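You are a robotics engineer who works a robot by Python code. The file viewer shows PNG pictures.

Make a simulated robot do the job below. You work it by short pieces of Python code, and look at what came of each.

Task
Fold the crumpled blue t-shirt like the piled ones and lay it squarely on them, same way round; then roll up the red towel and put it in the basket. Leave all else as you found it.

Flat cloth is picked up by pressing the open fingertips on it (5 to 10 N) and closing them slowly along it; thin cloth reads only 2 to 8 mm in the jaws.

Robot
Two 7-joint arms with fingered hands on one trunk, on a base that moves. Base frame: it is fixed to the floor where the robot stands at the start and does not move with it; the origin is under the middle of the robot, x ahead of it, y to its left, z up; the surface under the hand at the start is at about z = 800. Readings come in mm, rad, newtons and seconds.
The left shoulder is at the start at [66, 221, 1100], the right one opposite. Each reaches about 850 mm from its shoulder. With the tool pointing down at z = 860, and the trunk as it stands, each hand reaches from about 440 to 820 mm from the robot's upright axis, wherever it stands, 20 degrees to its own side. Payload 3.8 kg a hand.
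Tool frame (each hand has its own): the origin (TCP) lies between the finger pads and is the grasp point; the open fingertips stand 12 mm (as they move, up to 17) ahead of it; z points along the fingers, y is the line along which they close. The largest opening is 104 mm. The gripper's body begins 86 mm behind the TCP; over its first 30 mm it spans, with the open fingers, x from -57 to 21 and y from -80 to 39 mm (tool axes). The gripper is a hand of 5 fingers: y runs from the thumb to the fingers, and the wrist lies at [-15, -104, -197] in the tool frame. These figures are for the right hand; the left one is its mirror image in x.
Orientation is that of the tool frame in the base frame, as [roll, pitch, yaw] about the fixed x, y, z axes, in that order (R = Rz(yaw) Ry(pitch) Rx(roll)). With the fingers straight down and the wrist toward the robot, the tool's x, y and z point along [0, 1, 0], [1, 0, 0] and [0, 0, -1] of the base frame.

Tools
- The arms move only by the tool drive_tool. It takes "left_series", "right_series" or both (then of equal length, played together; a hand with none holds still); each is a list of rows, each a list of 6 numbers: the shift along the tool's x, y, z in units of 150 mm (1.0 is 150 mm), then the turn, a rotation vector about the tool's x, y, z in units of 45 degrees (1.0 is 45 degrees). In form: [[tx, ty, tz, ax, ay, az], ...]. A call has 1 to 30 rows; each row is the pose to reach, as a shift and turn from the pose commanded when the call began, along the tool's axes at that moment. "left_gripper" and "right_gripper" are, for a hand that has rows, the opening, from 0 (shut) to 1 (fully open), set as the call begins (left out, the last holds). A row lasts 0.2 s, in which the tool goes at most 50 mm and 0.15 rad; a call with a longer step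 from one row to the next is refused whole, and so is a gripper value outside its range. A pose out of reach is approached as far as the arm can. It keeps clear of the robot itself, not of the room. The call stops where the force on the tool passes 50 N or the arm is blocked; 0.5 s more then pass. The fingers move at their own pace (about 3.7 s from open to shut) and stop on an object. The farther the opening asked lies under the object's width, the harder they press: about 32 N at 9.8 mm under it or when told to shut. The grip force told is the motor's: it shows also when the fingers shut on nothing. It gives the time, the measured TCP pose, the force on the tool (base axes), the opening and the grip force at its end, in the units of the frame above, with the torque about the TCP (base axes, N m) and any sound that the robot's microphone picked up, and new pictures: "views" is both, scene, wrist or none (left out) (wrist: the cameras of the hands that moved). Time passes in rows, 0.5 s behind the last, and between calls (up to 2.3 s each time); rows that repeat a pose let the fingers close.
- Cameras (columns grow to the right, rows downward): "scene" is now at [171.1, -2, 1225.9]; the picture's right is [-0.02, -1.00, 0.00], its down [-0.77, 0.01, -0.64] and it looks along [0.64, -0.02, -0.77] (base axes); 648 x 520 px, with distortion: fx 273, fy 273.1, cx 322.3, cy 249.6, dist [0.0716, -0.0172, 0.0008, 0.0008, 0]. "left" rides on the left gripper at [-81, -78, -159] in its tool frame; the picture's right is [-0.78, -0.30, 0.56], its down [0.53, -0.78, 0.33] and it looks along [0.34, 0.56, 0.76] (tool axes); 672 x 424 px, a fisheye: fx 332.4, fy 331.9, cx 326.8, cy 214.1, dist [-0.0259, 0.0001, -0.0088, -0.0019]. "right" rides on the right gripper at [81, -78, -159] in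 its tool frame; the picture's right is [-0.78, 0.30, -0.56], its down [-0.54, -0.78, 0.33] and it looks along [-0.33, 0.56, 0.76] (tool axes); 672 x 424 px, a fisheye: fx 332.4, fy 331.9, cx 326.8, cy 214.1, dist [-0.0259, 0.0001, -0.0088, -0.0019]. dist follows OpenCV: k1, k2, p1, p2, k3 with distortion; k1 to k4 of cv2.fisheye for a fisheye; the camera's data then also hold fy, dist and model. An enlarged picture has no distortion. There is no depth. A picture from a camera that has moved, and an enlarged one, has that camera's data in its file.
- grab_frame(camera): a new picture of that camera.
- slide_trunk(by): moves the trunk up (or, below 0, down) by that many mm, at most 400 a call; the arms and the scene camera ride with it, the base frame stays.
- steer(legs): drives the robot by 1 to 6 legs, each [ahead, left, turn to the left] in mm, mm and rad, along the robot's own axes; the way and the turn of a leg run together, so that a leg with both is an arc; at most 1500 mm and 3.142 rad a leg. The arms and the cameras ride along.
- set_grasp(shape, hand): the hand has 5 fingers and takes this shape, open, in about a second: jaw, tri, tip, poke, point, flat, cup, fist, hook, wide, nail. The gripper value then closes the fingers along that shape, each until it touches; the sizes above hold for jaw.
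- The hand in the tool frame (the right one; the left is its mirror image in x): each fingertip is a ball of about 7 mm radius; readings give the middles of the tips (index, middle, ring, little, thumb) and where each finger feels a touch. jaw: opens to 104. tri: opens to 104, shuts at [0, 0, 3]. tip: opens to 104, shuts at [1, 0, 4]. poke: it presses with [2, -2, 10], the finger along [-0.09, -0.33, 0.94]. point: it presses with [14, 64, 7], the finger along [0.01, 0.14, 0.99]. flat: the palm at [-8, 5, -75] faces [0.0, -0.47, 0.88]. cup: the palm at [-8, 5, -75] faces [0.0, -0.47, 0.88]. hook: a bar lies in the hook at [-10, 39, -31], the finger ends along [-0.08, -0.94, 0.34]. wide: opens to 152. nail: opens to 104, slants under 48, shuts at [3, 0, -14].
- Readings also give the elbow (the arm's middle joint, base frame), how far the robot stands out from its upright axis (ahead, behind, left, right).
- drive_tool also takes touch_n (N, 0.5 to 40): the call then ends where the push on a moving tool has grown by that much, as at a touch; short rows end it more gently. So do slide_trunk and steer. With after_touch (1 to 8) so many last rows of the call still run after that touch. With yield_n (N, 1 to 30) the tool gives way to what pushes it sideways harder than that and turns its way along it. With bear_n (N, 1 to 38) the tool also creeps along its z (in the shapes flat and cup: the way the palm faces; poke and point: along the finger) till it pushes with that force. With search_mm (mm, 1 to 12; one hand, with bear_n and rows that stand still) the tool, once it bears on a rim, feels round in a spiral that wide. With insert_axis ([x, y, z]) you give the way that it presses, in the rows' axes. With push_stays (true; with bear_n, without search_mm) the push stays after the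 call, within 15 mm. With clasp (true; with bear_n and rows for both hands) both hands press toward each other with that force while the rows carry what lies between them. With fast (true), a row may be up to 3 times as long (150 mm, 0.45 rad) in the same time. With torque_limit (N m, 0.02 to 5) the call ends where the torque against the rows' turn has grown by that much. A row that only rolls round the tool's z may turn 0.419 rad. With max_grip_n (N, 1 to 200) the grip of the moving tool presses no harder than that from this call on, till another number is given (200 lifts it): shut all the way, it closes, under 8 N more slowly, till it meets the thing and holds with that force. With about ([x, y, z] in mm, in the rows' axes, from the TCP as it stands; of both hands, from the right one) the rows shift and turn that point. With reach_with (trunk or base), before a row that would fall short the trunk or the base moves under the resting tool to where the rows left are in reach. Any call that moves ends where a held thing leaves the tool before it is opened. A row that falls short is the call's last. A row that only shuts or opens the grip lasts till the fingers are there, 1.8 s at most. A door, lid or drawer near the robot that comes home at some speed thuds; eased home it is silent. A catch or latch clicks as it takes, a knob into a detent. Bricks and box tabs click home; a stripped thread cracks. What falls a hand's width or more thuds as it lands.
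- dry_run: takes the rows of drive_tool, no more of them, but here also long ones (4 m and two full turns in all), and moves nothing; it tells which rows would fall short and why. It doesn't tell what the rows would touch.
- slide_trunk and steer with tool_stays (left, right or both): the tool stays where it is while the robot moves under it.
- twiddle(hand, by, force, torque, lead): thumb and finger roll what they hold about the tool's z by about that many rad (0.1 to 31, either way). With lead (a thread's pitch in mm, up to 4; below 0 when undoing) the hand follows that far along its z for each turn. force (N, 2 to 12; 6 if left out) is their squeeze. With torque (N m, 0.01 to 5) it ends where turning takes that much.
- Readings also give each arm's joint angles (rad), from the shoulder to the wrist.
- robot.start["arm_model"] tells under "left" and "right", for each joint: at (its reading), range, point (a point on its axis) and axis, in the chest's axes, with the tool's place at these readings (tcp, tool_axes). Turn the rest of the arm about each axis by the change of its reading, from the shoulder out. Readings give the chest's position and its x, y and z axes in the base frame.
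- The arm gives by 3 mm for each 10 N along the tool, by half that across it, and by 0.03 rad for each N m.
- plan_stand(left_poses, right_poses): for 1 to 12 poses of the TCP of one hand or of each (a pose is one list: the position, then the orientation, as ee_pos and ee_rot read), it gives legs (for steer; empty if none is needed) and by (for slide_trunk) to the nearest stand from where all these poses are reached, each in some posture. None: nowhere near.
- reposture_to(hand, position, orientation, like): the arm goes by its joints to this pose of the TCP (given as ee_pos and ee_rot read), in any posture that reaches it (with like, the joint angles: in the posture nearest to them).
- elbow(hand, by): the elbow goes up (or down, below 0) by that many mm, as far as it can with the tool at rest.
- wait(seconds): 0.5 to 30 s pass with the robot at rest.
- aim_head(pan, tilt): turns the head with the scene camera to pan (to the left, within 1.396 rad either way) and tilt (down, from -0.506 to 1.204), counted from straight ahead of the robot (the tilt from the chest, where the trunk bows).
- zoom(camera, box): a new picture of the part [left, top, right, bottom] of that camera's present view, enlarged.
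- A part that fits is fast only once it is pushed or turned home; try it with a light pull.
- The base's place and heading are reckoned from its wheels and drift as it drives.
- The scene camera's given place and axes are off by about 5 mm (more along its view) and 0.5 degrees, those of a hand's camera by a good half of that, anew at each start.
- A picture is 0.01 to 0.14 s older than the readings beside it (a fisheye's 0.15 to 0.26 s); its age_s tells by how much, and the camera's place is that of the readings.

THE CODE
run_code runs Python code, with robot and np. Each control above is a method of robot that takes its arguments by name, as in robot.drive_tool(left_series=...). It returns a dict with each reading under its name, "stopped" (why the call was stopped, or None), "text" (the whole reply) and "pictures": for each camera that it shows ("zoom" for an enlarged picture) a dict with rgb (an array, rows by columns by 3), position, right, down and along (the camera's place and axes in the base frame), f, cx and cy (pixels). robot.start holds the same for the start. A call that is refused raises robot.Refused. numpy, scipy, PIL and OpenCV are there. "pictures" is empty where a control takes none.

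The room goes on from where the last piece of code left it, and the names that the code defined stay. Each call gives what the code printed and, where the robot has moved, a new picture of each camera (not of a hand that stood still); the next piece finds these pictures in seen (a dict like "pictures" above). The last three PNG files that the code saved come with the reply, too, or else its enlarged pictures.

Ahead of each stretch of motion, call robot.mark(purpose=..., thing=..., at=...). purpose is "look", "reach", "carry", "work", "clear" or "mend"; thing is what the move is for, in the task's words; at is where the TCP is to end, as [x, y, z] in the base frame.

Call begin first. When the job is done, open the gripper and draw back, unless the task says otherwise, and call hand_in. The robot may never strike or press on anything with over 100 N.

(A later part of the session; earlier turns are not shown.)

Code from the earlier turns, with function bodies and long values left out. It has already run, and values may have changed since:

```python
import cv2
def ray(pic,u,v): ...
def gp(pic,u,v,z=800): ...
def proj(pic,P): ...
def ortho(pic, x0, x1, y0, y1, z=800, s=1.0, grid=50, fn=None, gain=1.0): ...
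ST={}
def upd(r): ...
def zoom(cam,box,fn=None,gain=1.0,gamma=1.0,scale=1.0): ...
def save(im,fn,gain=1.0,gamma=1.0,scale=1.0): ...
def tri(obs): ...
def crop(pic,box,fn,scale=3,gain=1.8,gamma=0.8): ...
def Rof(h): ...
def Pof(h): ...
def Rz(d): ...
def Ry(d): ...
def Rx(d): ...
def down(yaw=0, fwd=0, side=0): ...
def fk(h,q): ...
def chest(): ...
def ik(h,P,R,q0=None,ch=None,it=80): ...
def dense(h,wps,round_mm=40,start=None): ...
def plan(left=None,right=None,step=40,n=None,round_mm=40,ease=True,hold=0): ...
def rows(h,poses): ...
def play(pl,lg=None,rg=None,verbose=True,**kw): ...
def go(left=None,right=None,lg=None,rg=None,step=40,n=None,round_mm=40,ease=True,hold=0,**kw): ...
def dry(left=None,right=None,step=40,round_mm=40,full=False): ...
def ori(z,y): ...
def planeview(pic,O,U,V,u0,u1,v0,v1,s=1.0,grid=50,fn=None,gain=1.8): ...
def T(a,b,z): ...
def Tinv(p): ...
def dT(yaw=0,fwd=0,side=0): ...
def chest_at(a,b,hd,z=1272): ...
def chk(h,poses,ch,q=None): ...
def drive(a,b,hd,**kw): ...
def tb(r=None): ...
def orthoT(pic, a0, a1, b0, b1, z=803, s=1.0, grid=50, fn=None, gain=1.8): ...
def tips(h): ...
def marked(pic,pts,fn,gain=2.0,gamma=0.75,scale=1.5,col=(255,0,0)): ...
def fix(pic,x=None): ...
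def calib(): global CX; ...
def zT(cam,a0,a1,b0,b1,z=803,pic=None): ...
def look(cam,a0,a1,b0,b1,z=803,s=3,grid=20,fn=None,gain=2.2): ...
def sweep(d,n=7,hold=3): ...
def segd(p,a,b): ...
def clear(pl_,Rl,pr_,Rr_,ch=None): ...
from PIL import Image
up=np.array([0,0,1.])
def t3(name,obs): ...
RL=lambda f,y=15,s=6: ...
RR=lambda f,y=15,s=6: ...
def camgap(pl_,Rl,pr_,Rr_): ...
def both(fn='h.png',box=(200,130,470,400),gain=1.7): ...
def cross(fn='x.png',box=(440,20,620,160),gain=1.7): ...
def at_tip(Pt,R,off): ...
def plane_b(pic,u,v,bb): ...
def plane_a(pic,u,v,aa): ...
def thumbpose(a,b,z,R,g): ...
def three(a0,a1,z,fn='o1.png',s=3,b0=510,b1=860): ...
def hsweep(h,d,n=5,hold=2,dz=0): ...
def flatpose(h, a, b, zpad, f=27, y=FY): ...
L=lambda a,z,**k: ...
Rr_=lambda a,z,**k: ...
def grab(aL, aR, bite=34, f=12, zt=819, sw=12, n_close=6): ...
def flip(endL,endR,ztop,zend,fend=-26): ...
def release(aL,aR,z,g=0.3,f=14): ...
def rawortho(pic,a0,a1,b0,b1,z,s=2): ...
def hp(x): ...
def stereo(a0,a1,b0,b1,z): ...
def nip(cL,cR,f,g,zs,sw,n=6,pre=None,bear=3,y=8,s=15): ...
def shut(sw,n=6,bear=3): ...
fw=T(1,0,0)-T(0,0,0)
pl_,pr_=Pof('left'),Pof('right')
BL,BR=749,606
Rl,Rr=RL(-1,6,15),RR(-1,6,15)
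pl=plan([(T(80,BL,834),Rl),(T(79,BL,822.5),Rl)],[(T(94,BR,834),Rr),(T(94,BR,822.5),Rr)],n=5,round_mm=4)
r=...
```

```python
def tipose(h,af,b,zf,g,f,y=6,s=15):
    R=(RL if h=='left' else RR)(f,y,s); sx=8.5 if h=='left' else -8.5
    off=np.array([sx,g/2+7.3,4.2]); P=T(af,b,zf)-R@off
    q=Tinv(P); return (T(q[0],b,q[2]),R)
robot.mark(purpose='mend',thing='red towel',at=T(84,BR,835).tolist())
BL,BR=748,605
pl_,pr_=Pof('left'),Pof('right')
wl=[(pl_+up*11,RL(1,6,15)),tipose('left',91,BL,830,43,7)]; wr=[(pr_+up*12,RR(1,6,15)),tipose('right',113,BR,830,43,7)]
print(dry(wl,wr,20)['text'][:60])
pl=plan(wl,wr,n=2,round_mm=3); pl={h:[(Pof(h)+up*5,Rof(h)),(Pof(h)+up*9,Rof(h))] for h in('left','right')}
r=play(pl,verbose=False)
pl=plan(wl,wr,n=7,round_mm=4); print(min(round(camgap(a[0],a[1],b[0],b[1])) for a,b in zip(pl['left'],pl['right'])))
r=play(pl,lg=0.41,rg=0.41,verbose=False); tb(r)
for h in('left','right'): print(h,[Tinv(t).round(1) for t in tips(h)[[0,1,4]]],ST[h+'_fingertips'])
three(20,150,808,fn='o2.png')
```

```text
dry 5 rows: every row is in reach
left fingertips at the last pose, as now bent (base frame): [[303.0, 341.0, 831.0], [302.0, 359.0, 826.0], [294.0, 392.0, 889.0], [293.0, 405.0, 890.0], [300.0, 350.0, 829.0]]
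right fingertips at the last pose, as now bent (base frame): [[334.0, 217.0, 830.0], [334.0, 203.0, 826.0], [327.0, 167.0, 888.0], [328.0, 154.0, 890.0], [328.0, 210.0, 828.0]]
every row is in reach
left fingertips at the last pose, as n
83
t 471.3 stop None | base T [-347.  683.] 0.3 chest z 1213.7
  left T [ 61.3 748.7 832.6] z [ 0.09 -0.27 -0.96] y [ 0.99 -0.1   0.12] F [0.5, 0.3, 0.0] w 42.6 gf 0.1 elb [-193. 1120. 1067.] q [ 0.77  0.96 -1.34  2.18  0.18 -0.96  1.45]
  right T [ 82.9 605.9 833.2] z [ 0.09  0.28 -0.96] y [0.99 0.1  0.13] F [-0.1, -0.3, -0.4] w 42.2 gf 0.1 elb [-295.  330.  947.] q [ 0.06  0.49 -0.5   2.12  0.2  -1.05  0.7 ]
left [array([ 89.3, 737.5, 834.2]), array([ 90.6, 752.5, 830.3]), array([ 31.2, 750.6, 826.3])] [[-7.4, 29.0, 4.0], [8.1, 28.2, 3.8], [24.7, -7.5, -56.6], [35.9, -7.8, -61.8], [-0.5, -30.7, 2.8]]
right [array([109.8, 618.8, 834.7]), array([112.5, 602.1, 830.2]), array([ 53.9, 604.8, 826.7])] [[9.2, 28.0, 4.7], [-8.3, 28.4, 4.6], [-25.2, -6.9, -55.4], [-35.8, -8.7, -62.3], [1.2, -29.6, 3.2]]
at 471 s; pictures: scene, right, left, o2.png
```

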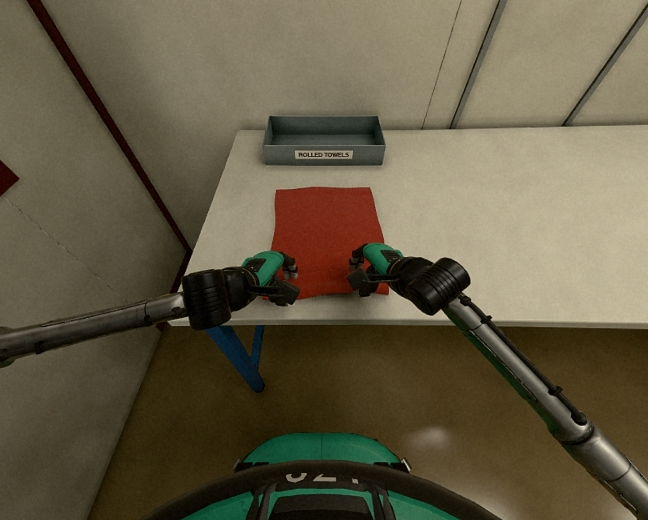

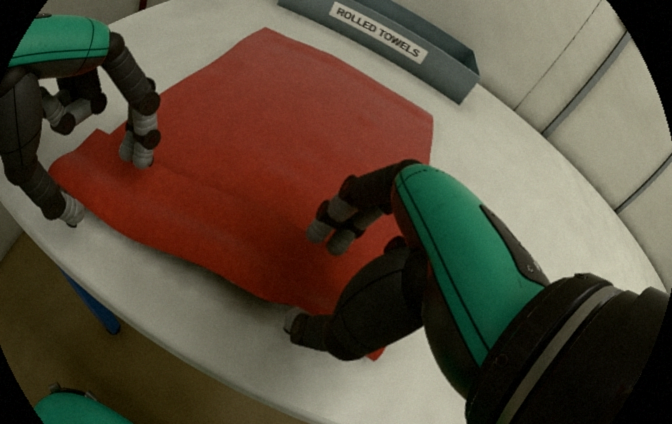

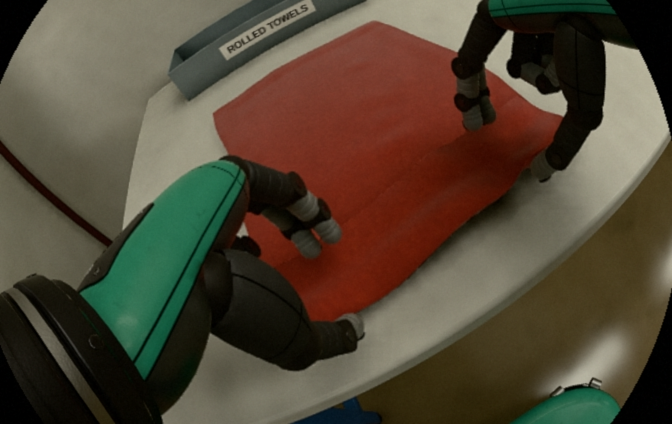

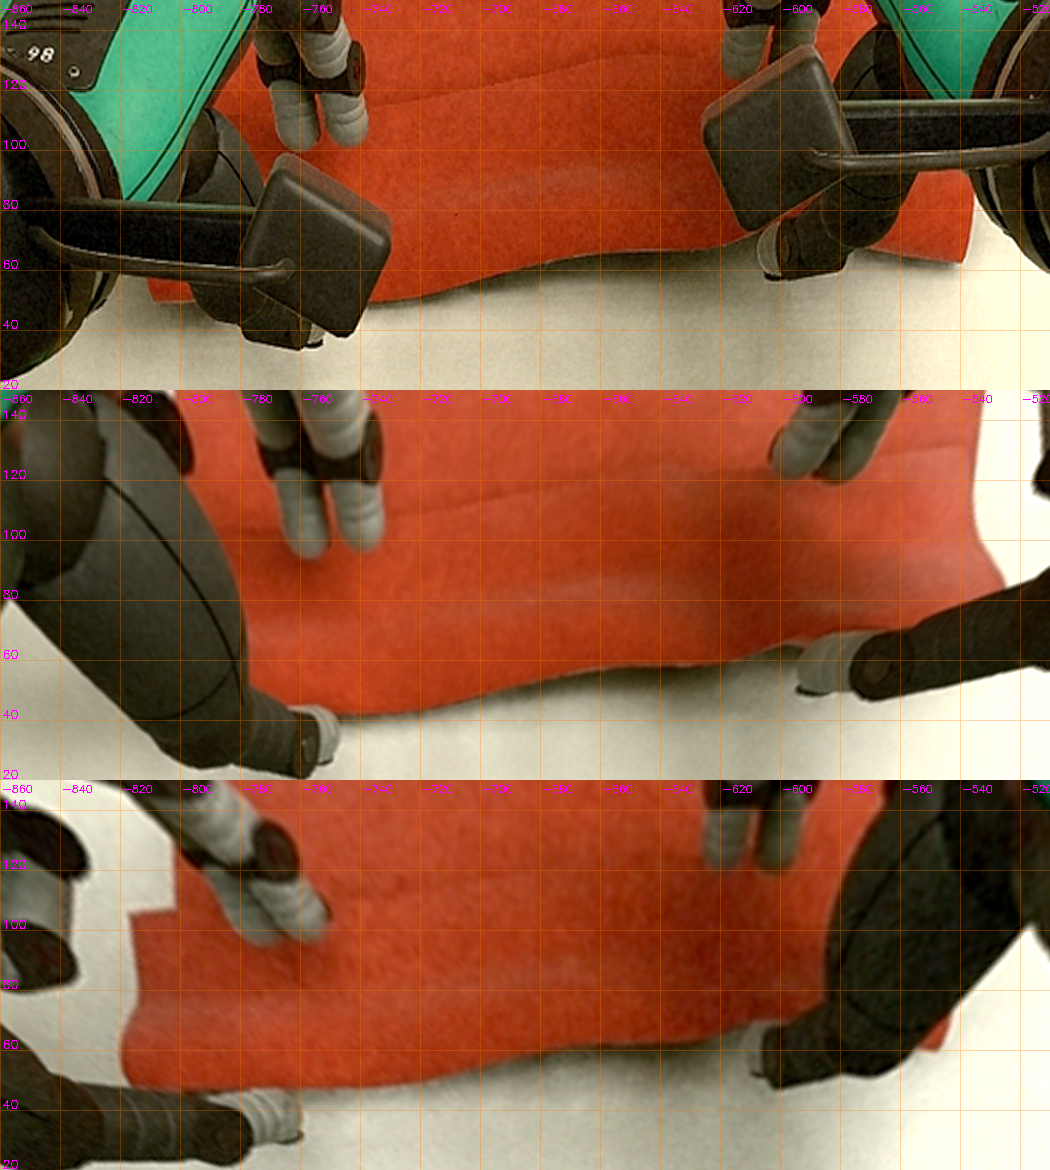

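```python
robot.mark(purpose='reach',thing='red towel',at=T(88,BR,817).tolist())
AF={'left':92.5,'right':116}; BB={'left':748.5,'right':606}
r=go(left=[tipose('left',AF['left'],BB['left'],812.8,43,7)],right=[tipose('right',AF['right'],BB['right'],813,43,7)],n=4,verbose=False); tb(r)
for h in('left','right'): print(h,[Tinv(t).round(1) for t in tips(h)[[0,1,4]]])
gs=[(36,6),(29.5,4.5),(24,2.5),(23,2)]
pl={h:[tipose(h,AF[h],BB[h],812.8,g,f) for g,f in gs] for h in('left','right')}
r=play(pl,lg=0.22,rg=0.22,verbose=False); tb(r)
for h in('left','right'): print(h,[Tinv(t).round(1) for t in tips(h)[[0,1,4]]],ST[h+'_fingertips'])
both('h0.png',(230,170,450,390)); cross('x.png',(500,100,654,240))
three(30,150,812,fn='o2.png')
```

```text
t 472.6 stop None | base T [-347.  683.] 0.3 chest z 1213.8
  left T [ 62.7 748.  815.9] z [ 0.09 -0.28 -0.96] y [ 0.99 -0.1   0.12] F [-0.1, 0.3, 0.8] w 42.6 gf 0.2 elb [-195. 1117. 1060.] q [ 0.74  0.94 -1.35  2.14  0.13 -0.91  1.47]
  right T [ 85.8 605.7 816.2] z [ 0.09  0.27 -0.96] y [0.99 0.11 0.13] F [-0.2, -0.5, 0.8] w 42.2 gf 0.0 elb [-296.  333.  945.] q [ 0.06  0.48 -0.52  2.08  0.18 -1.01  0.69]
left [array([ 90.7, 736.8, 817.6]), array([ 92. , 751.7, 813.6]), array([ 32.6, 750. , 809.6])]
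right [array([112.7, 618.7, 817.5]), array([115.4, 602. , 813.2]), array([ 56.8, 604.6, 809.7])]
t 473.9 stop None | base T [-347.  683.] 0.3 chest z 1213.7
  left T [ 73.  748.9 818.1] z [ 0.01 -0.26 -0.97] y [ 0.99 -0.11  0.04] F [0.3, 0.0, 1.1] w 19.8 gf 4.9 elb [-180. 1112. 1065.] q [ 0.81  0.91 -1.34  2.09  0.33 -0.94  1.37]
  right T [ 96.8 605.7 818.1] z [ 0.    0.27 -0.96] y [0.99 0.1  0.03] F [0.2, 0.3, 1.0] w 19.8 gf 4.9 elb [-271.  339.  946.] q [ 0.16  0.46 -0.52  2.02  0.28 -1.12  0.66]
left [array([ 83.8, 738.4, 817.5]), array([ 87.8, 755.7, 814. ]), array([ 66.3, 748.8, 817.7])] [[-8.7, 11.9, 3.4], [9.2, 13.9, 2.3], [24.8, -6.7, -59.8], [36.4, -8.4, -65.1], [-0.8, -6.6, 0.4]]
right [array([109.1, 615.9, 818.9]), array([110.1, 599.2, 813.8]), array([ 88.6, 606.7, 818.2])] [[8.6, 13.3, 2.0], [-8.8, 12.4, 2.5], [-25.3, -7.0, -59.9], [-36.3, -8.0, -65.4], [1.9, -8.1, 0.1]]
at 474 s; pictures: scene, right, left, h0.png, x.png, o2.png
```

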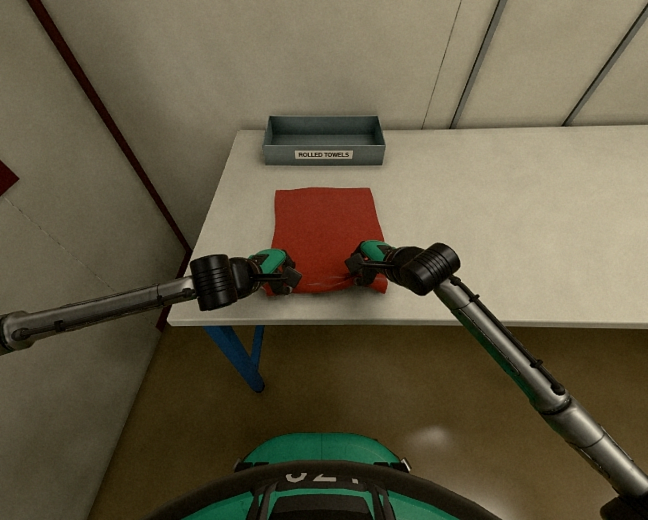

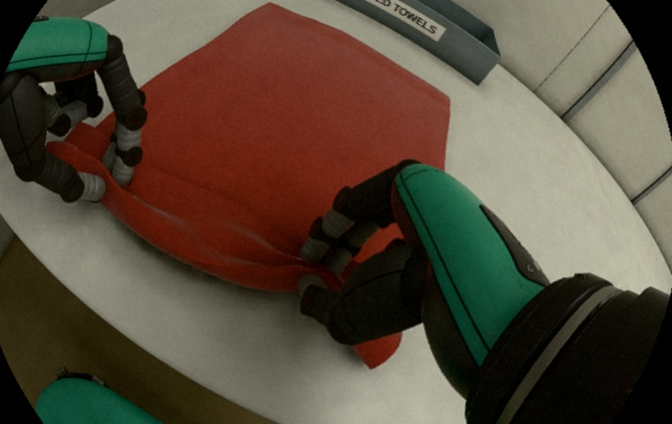

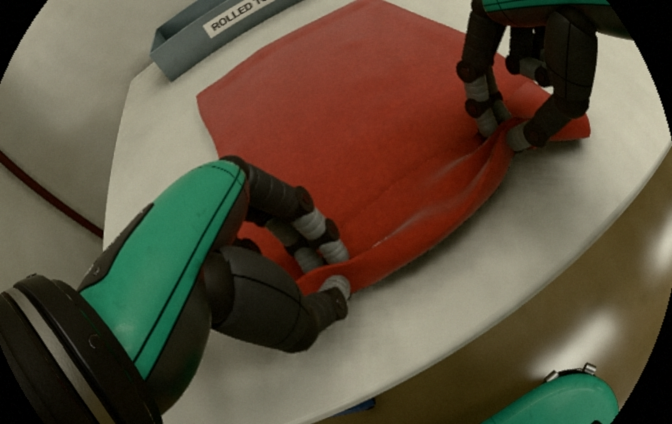

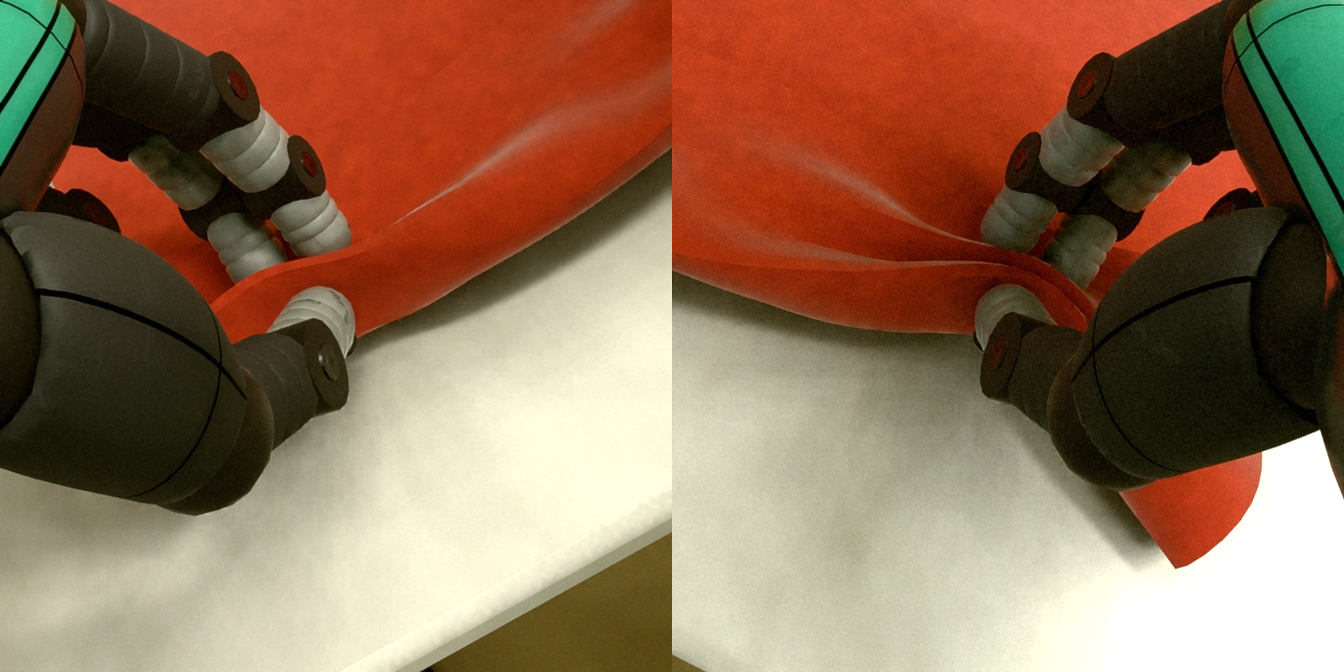

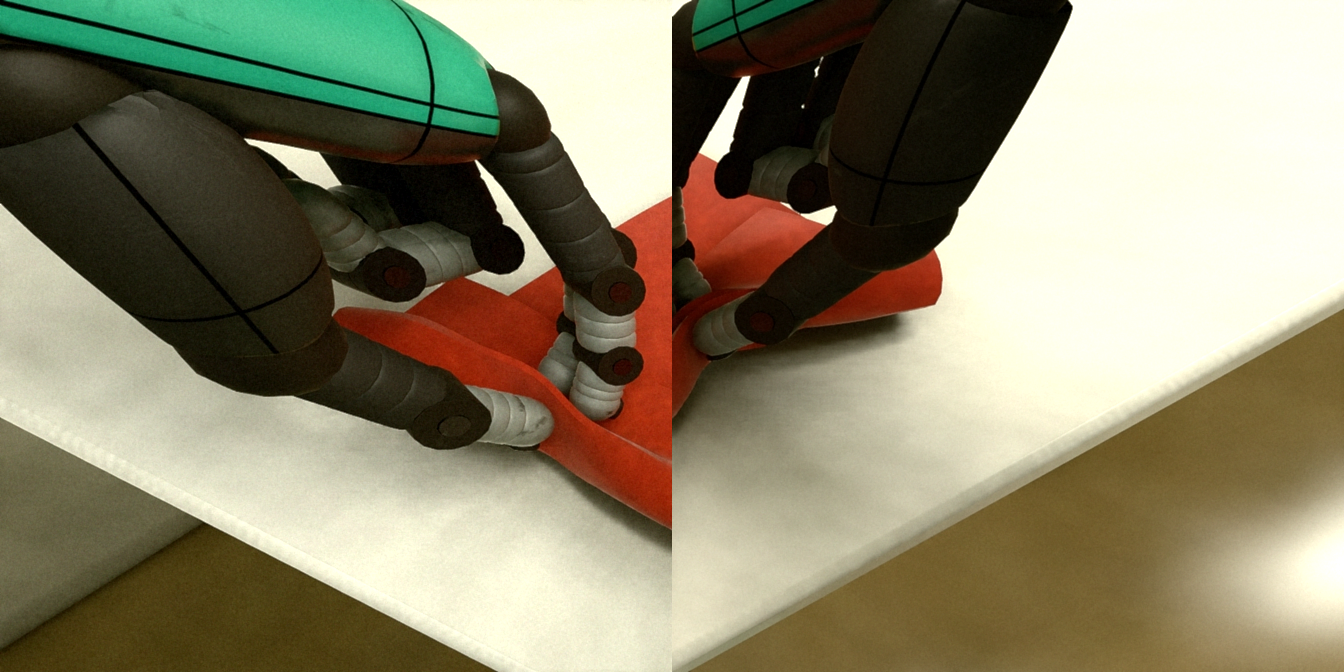

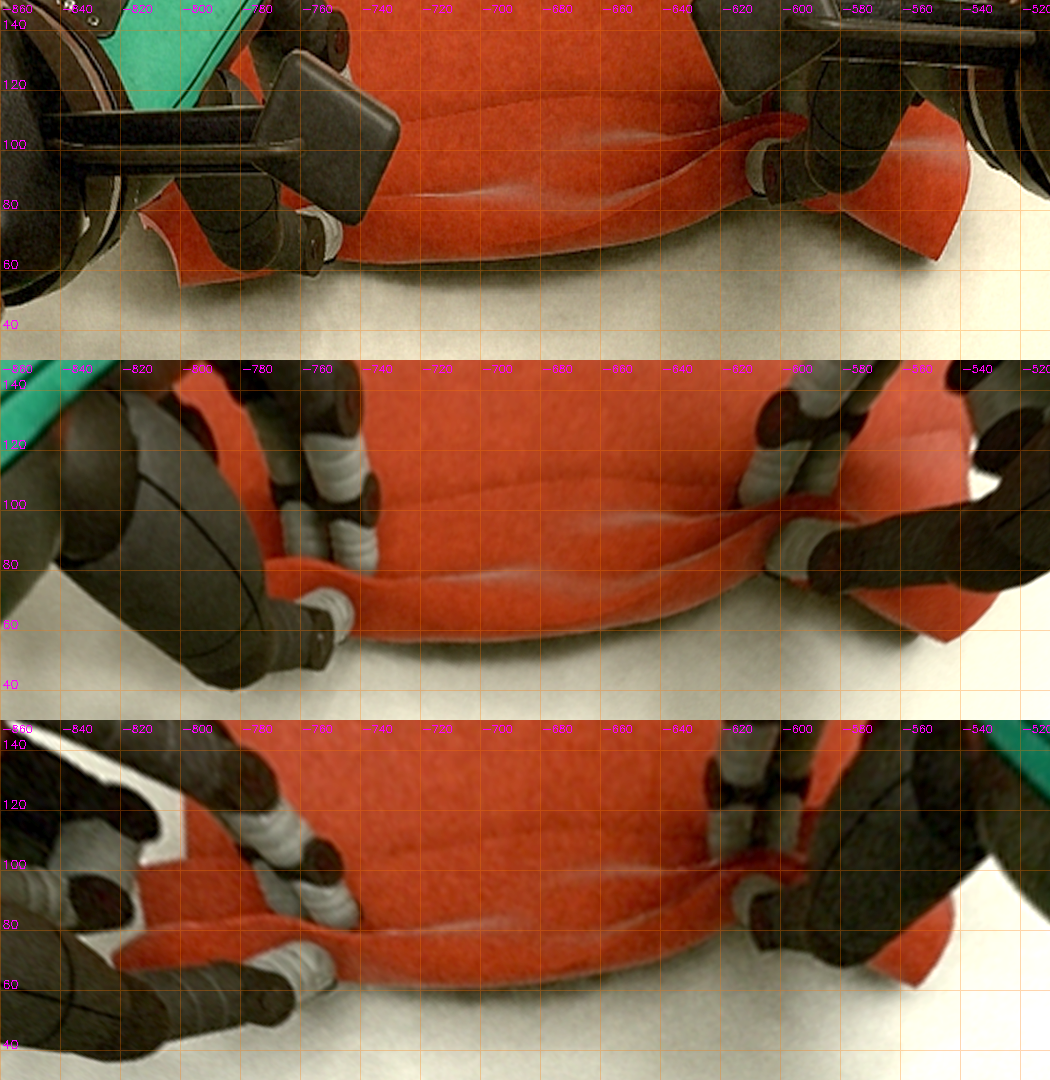

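```python
def zp(cam,P,w):
    p=robot.grab_frame(camera=cam)['pictures'][cam]
    q=seen[cam] if cam in seen else p
    u,v=proj(fix(p,cam) if False else p,P)[0]
    return u,v
ims=[]
for cam,box in(('left',(290,240,390,320)),('right',(264,240,364,320)),('right',(70,130,170,210)),('left',(450,90,550,170))):
    p=zoom(cam,list(box)); ims.append(np.clip(p['rgb']*1.9,0,255).astype(np.uint8))
print([i.shape for i in ims])
Image.fromarray(np.vstack([np.hstack(ims[:2]),np.hstack(ims[2:])])).save('x.png')
p=zoom('scene',[262,255,392,310]); Image.fromarray(np.clip(p['rgb']*1.8,0,255).astype(np.uint8)).resize((1296,int(1296*p['rgb'].shape[0]/p['rgb'].shape[1]))).save('s.png')
```

```text
[(672, 672, 3), (672, 672, 3), (672, 672, 3), (672, 672, 3)]
at 474 s; pictures: x.png, s.png
```

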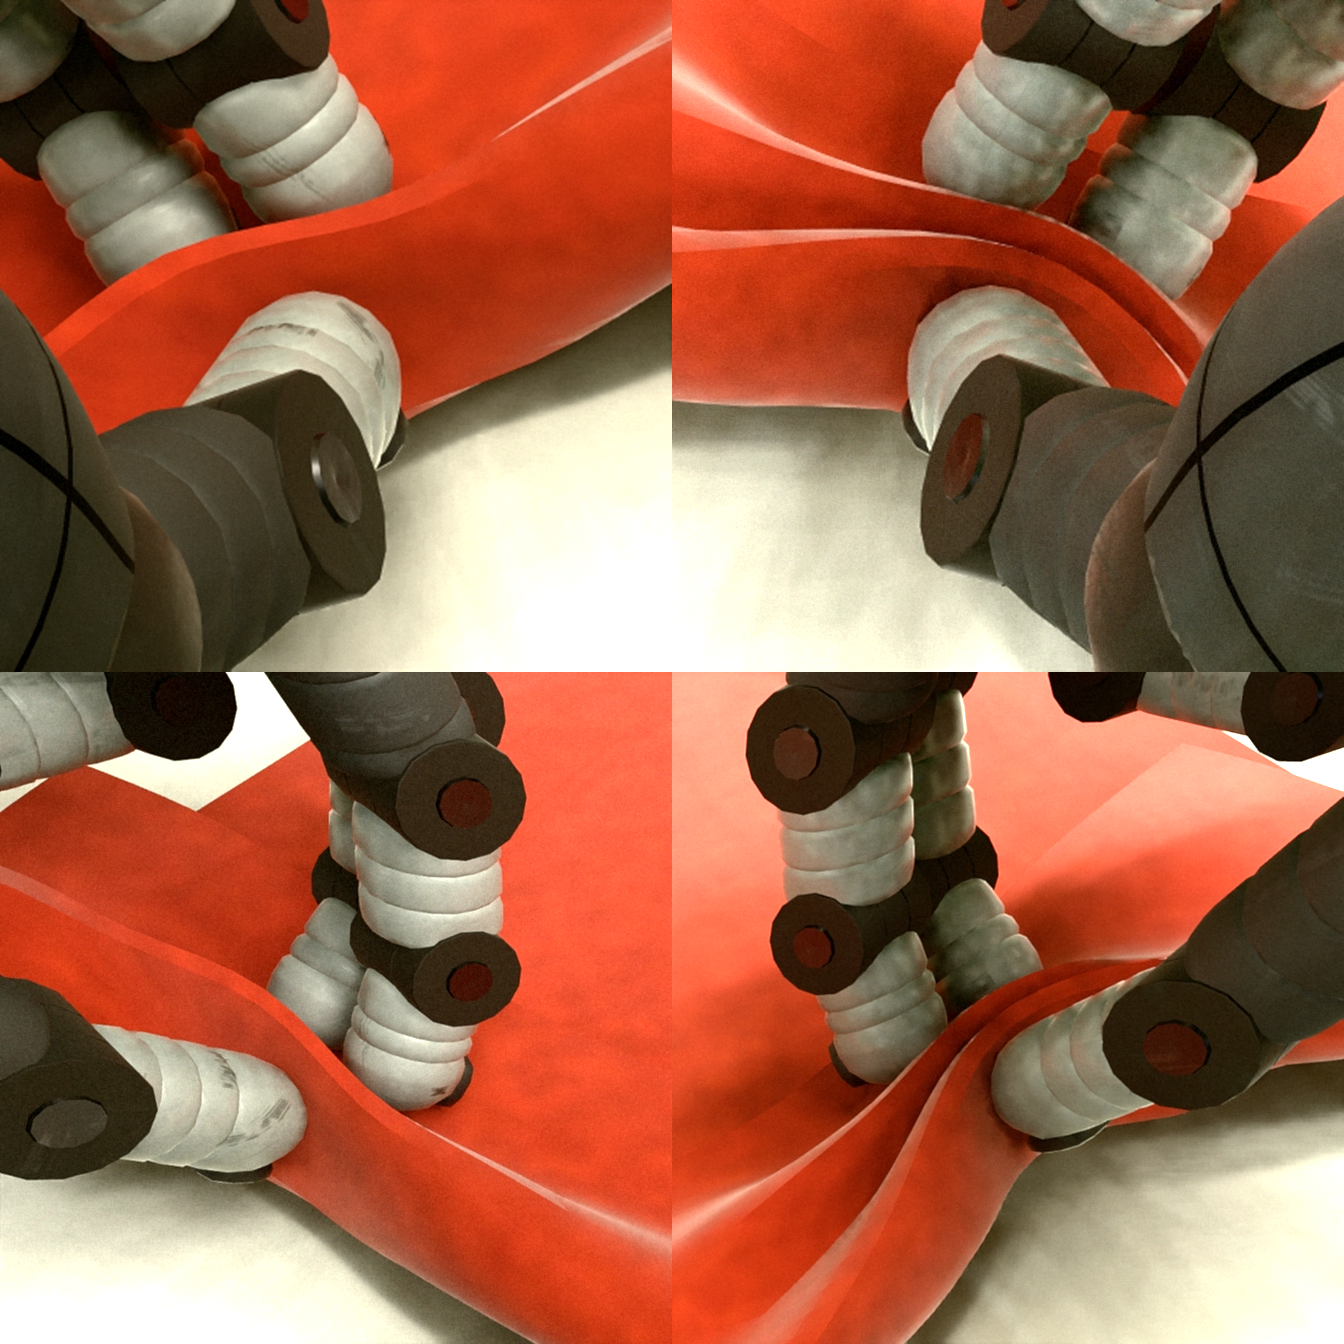

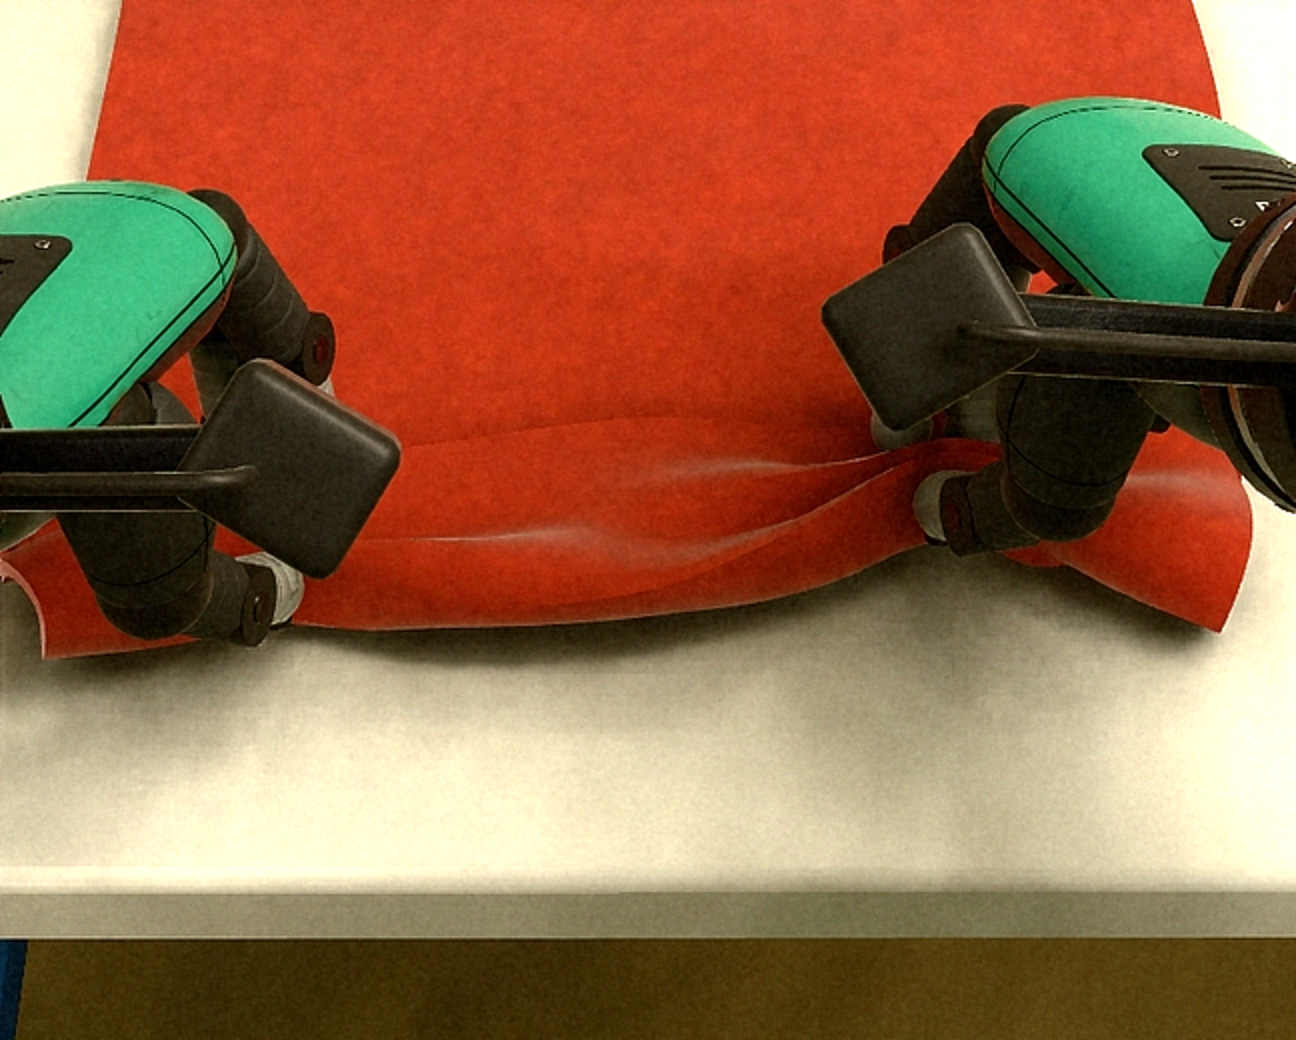

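```python
robot.mark(purpose='mend',thing='red towel',at=T(88,606,826).tolist())
gs=[(26,2.5,813),(32,3.5,813.5),(37,4.5,816),(38,5,820),(38,5,823)]
pl={'right':[tipose('right',114,606,z,g,f) for g,f,z in gs]}
r=play(pl,rg=0.365,verbose=False); tb(r)
for h in('right',): print(h,[Tinv(t).round(1) for t in tips(h)[[0,1,4]]],ST[h+'_fingertips'])
ims=[]
for cam,box in(('right',(230,210,390,350)),('left',(420,70,580,210))):
    p=zoom(cam,list(box)); ims.append(np.clip(p['rgb']*1.9,0,255).astype(np.uint8))
Image.fromarray(np.hstack(ims)).save('x.png')
three(30,150,812,fn='o2.png')
```

```text
t 475.4 stop None | base T [-347.  683.] 0.3 chest z 1213.7
  left T [ 73.  749.1 818.3] z [ 0.01 -0.26 -0.97] y [ 0.99 -0.11  0.04] F [0.1, 0.7, 1.3] w 15.6 gf 0.7 elb [-180. 1112. 1065.] q [ 0.81  0.91 -1.34  2.09  0.33 -0.94  1.37]
  right T [ 86.2 606.3 826.6] z [ 0.05  0.26 -0.96] y [0.99 0.11 0.08] F [-0.4, -0.1, -0.3] w 37.2 gf 0.0 elb [-284.  335.  946.] q [ 0.1   0.48 -0.52  2.09  0.22 -1.1   0.68]
right [array([111.3, 617.6, 826.6]), array([113. , 600.9, 822.1]), array([ 59.6, 604.4, 822. ])] [[7.8, 26.1, 4.1], [-9.6, 25.7, 4.2], [-25.2, -7.3, -54.8], [-36.8, -8.2, -62.4], [0.3, -26.9, 2.7]]
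at 475 s; pictures: scene, right, left, x.png, o2.png
```

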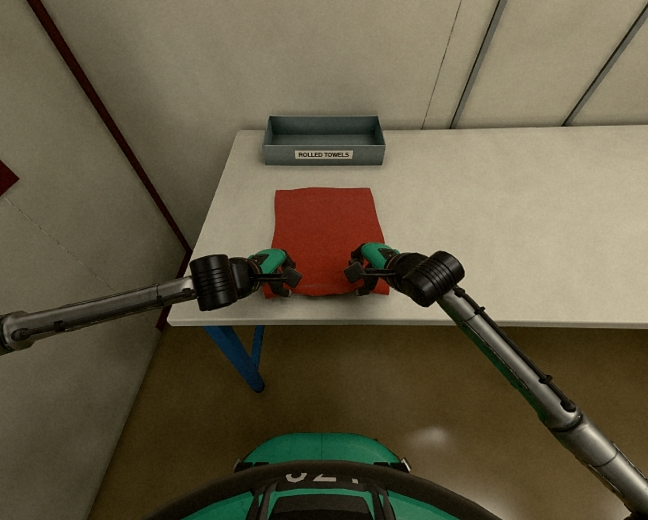

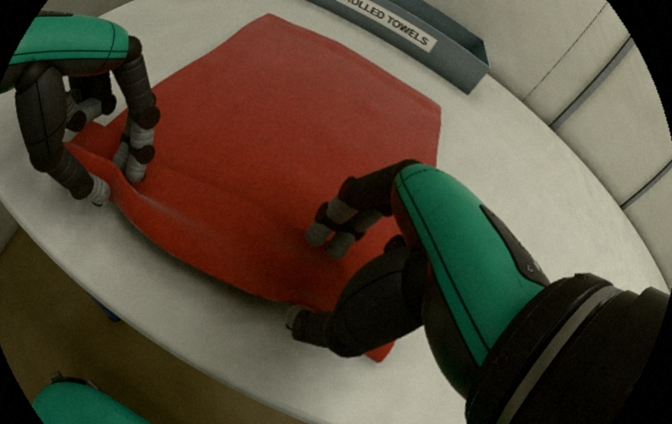

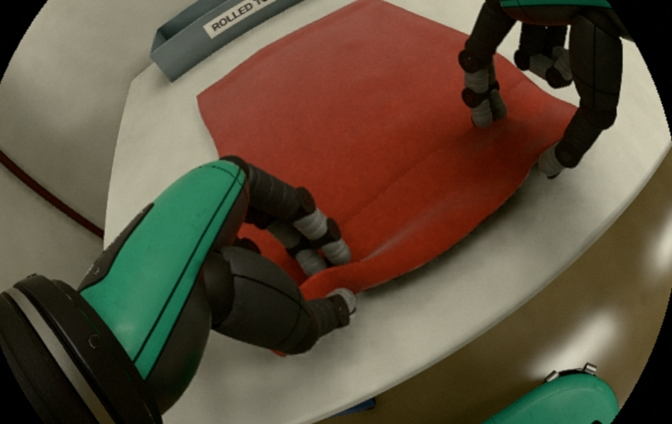

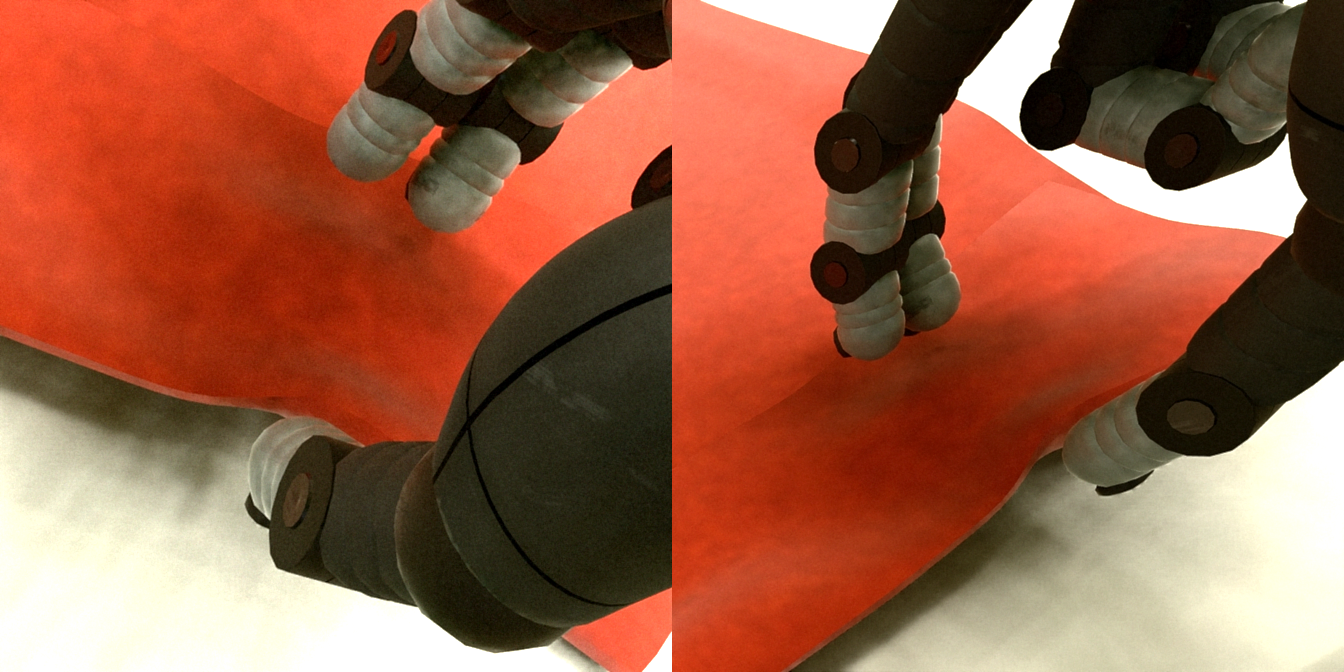

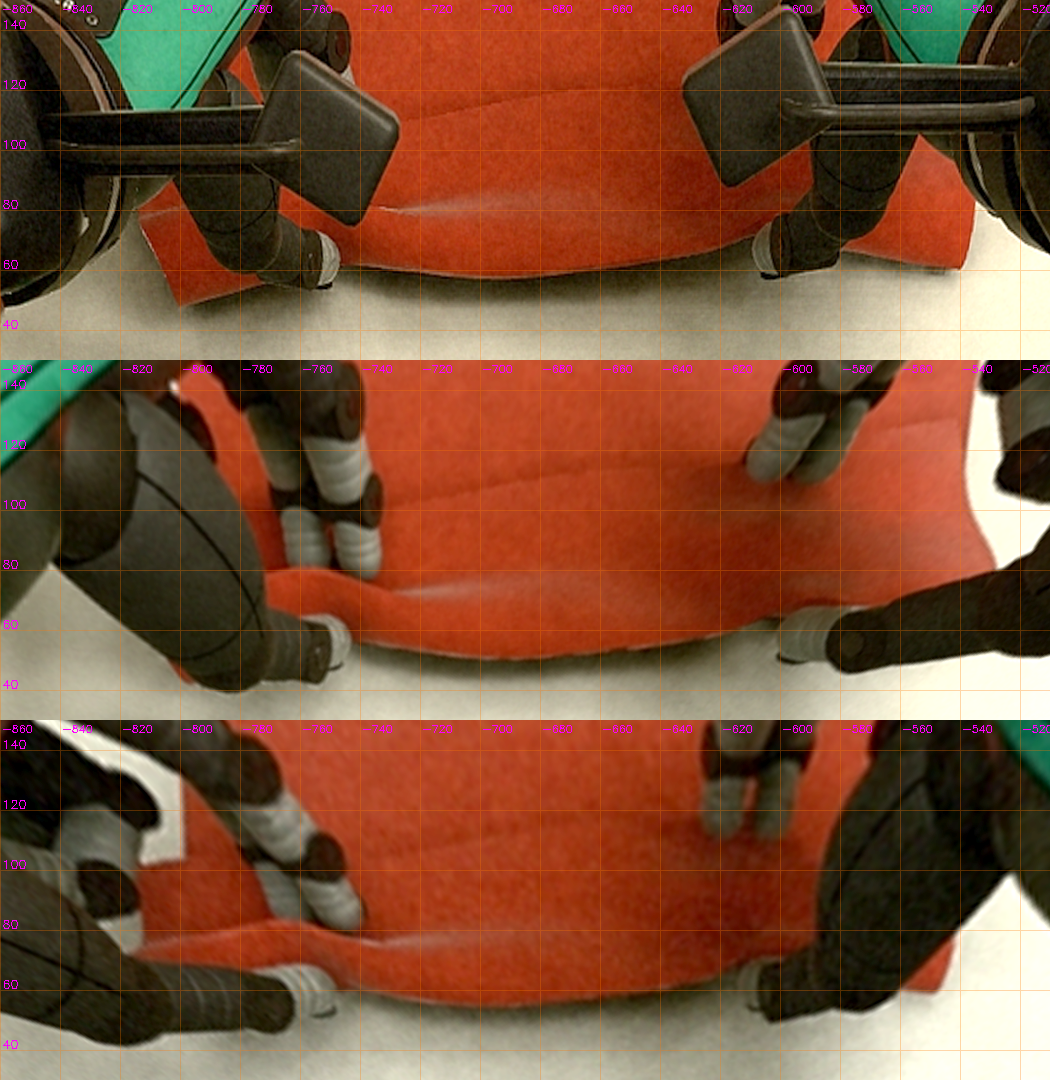

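```python
print(stereo(130,160,650,700,803))
def hmap(a0,a1,b0,b1,zs,ref,win=(9,15),fn='hm.png',show=True):
    _,da,db=stereo(*ref,803)
    ps=[zT(c,a0-15,a1+15,b0-25,b1+25,np.mean(zs)) for c in('left','right')]
    C=[]
    k=(win[1]*2+1,win[0]*2+1)
    for z in zs:
        A=hp(rawortho(ps[0],a0-da,a1-da,b0-db,b1-db,z)).astype(np.float32); B=hp(rawortho(ps[1],a0,a1,b0,b1,z)).astype(np.float32)
        h_=min(A.shape[0],B.shape[0]); w_=min(A.shape[1],B.shape[1]); A=A[:h_,:w_]; B=B[:h_,:w_]
        f=lambda X: cv2.blur(X,k)
        C.append((f(A*B)-f(A)*f(B))/np.sqrt((f(A*A)-f(A)**2)*(f(B*B)-f(B)**2)+1e-9))
    C=np.array(C); H=np.array(zs)[C.argmax(0)]; Q=C.max(0)
    if show:
        bs=np.arange(b1-5,b0,-10); print('a\\b ',' '.join('%4d'%b for b in bs))
        for a in np.arange(a1-3,a0,-5):
            i=int((a1-a)*2); print('%4d'%a,' '.join(('%4d'%(H[i,int((b1-b)*2)]-799) if Q[i,int((b1-b)*2)]>0.5 else '   .') for b in bs))
    return H,Q
H,Q=hmap(50,135,550,740,list(range(799,836)),(130,160,650,700))
```

```text
(0.9, 2.0, 6.0)
a\b   735  725  715  705  695  685  675  665  655  645  635  625  615  605  595  585  575  565  555
 132    4    2    3    3    4    5    6    6    6    0    3    .    .   24    .    .   28   30   35
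 127    0    2    3    2    2    2    3    4    6    4   30    .    .   25    .    .   14    .   33
 122    .    0    1    4    4    7    9    6    9   10   33    .    .    .    .    .   13    .   19
 117    .    4    6    4    5    9    8   10   10   17   36   36   34    .   17    .    .    .   19
 112    .    3    5    7    8   10   12   13   14   24   26   25   36   36   17    .    .    .   19
 107   31    8   11   12   25   23   21   13   13   13    .   24   32   33    .    .    .    .   18
 102   30   28   19   20   22   26   29   12   13   13    .   26   29   30    .    4    4    .   30
  97   26   25    9   27   11   33   36   11   12    .   14   29   21   29    .    .    .    .   31
  92   24   26   33   33   36   11   10   10   12   15   21   21   24    .    .    .    .    .   32
  87    8   31    8   10    9   12   11   11   12    .   21   21   26    .    .    .    .    .    .
  82    9   11   11    .    .    .    .    .    .    .   16   16   20    0    .    .    .    .    .
  77    6    4   27   25    .    .    7    .    .    .   18   17    .   13   36    .    .    .    .
  72    9   15   32   16    .    .   16   14    0    0    2   10   23   23   12    .    .   26    .
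  67    6    0    0    0    0    0    1    4    7   11   15   27   32   22    1    1    .    .    .
  62    0    0   13   11   10   12   14   17   21   24   28   28   27    .    .    .    .    .    .
  57    0    0    0    .   17    .    .    .   30    .    0   31   27    .    4    .    .    .    .
  52    7    3    0    0   19   21    0    3    5    8   12   31    1   10   10    .    .    .    .
at 475 s; pictures: 952_zoom.png, 954_zoom.png, 956_zoom.png
```

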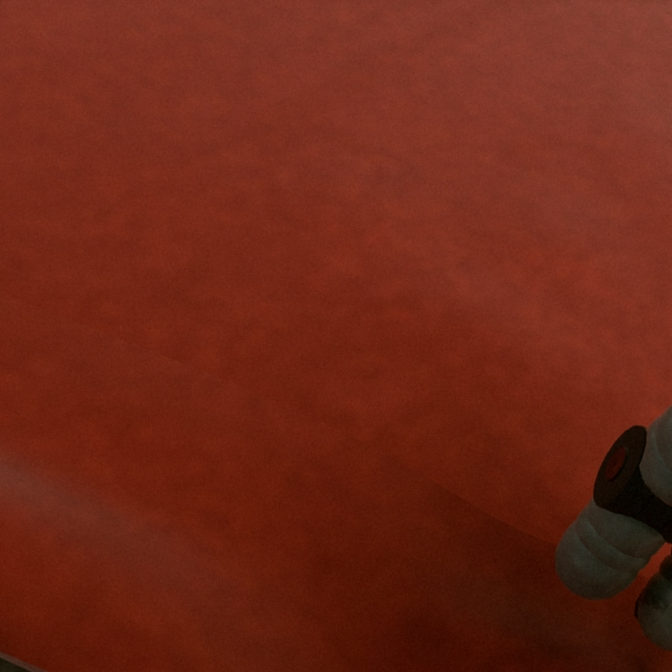

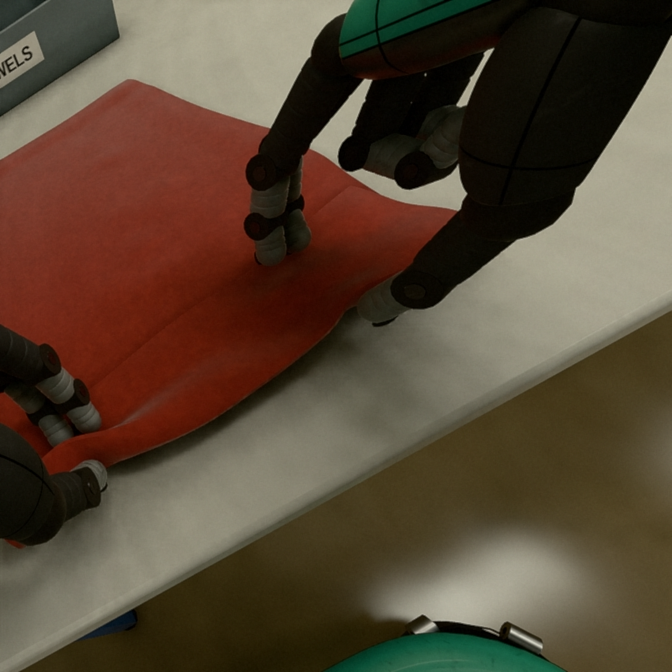

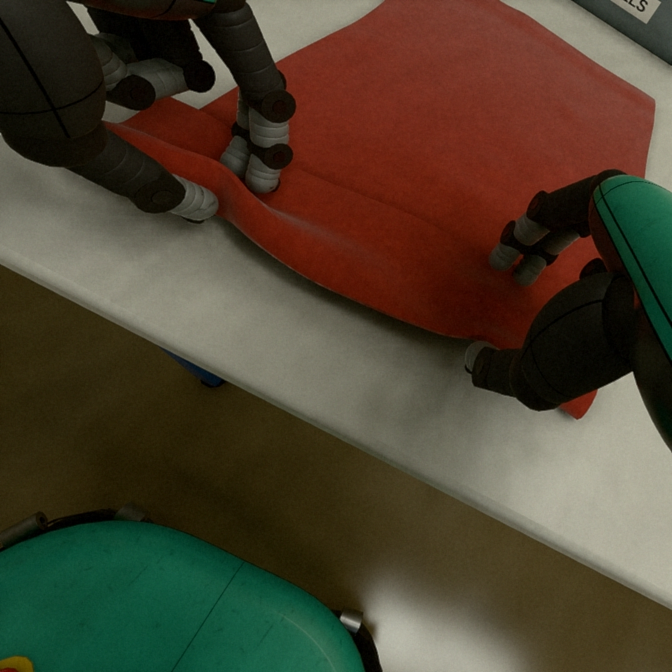

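```python
print([Tinv(t).round(1) for t in tips('left')[[0,1,4]]])
robot.mark(purpose='work',thing='red towel',at=T(80,749,843).tolist())
r=robot.drive_tool(left_series=hsweep('left',4,3,2),left_gripper=0,max_grip_n=16); upd(r); tb(r)
print([Tinv(t).round(1) for t in tips('left')[[0,1,4]]],ST['left_fingertips'])
ims=[]
for cam,box in(('left',(290,240,390,320)),('right',(70,130,170,210))):
    p=zoom(cam,list(box)); ims.append(np.clip(p['rgb']*1.9,0,255).astype(np.uint8))
Image.fromarray(np.hstack(ims)).save('x.png')
```

```text
[array([ 84. , 738.5, 817.4]), array([ 87.1, 755.1, 813.4]), array([ 58.7, 750.3, 816.1])]
t 476.9 stop None | base T [-347.  683.] 0.3 chest z 1213.7
  left T [ 77.  748.1 818.3] z [ 0.01 -0.26 -0.97] y [ 0.99 -0.11  0.04] F [-0.1, 0.5, 1.3] w 7.6 gf 16.2 elb [-178. 1109. 1065.] q [ 0.82  0.9  -1.34  2.08  0.34 -0.94  1.36]
  right T [ 86.1 606.2 826.5] z [ 0.05  0.26 -0.96] y [0.99 0.11 0.08] F [-0.5, -0.1, -0.7] w 37.2 gf 0.1 elb [-284.  335.  946.] q [ 0.1   0.48 -0.52  2.09  0.22 -1.1   0.68]
[array([ 84.9, 738.4, 817.6]), array([ 86.6, 754.3, 813.3]), array([ 67.7, 747.7, 816.5])] [[-8.3, 8.8, 3.2], [8.3, 8.7, 3.3], [25.4, -4.9, -65.0], [37.3, -6.0, -70.0], [-1.0, -9.3, 1.8]]
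at 477 s; pictures: scene, left, x.png
```

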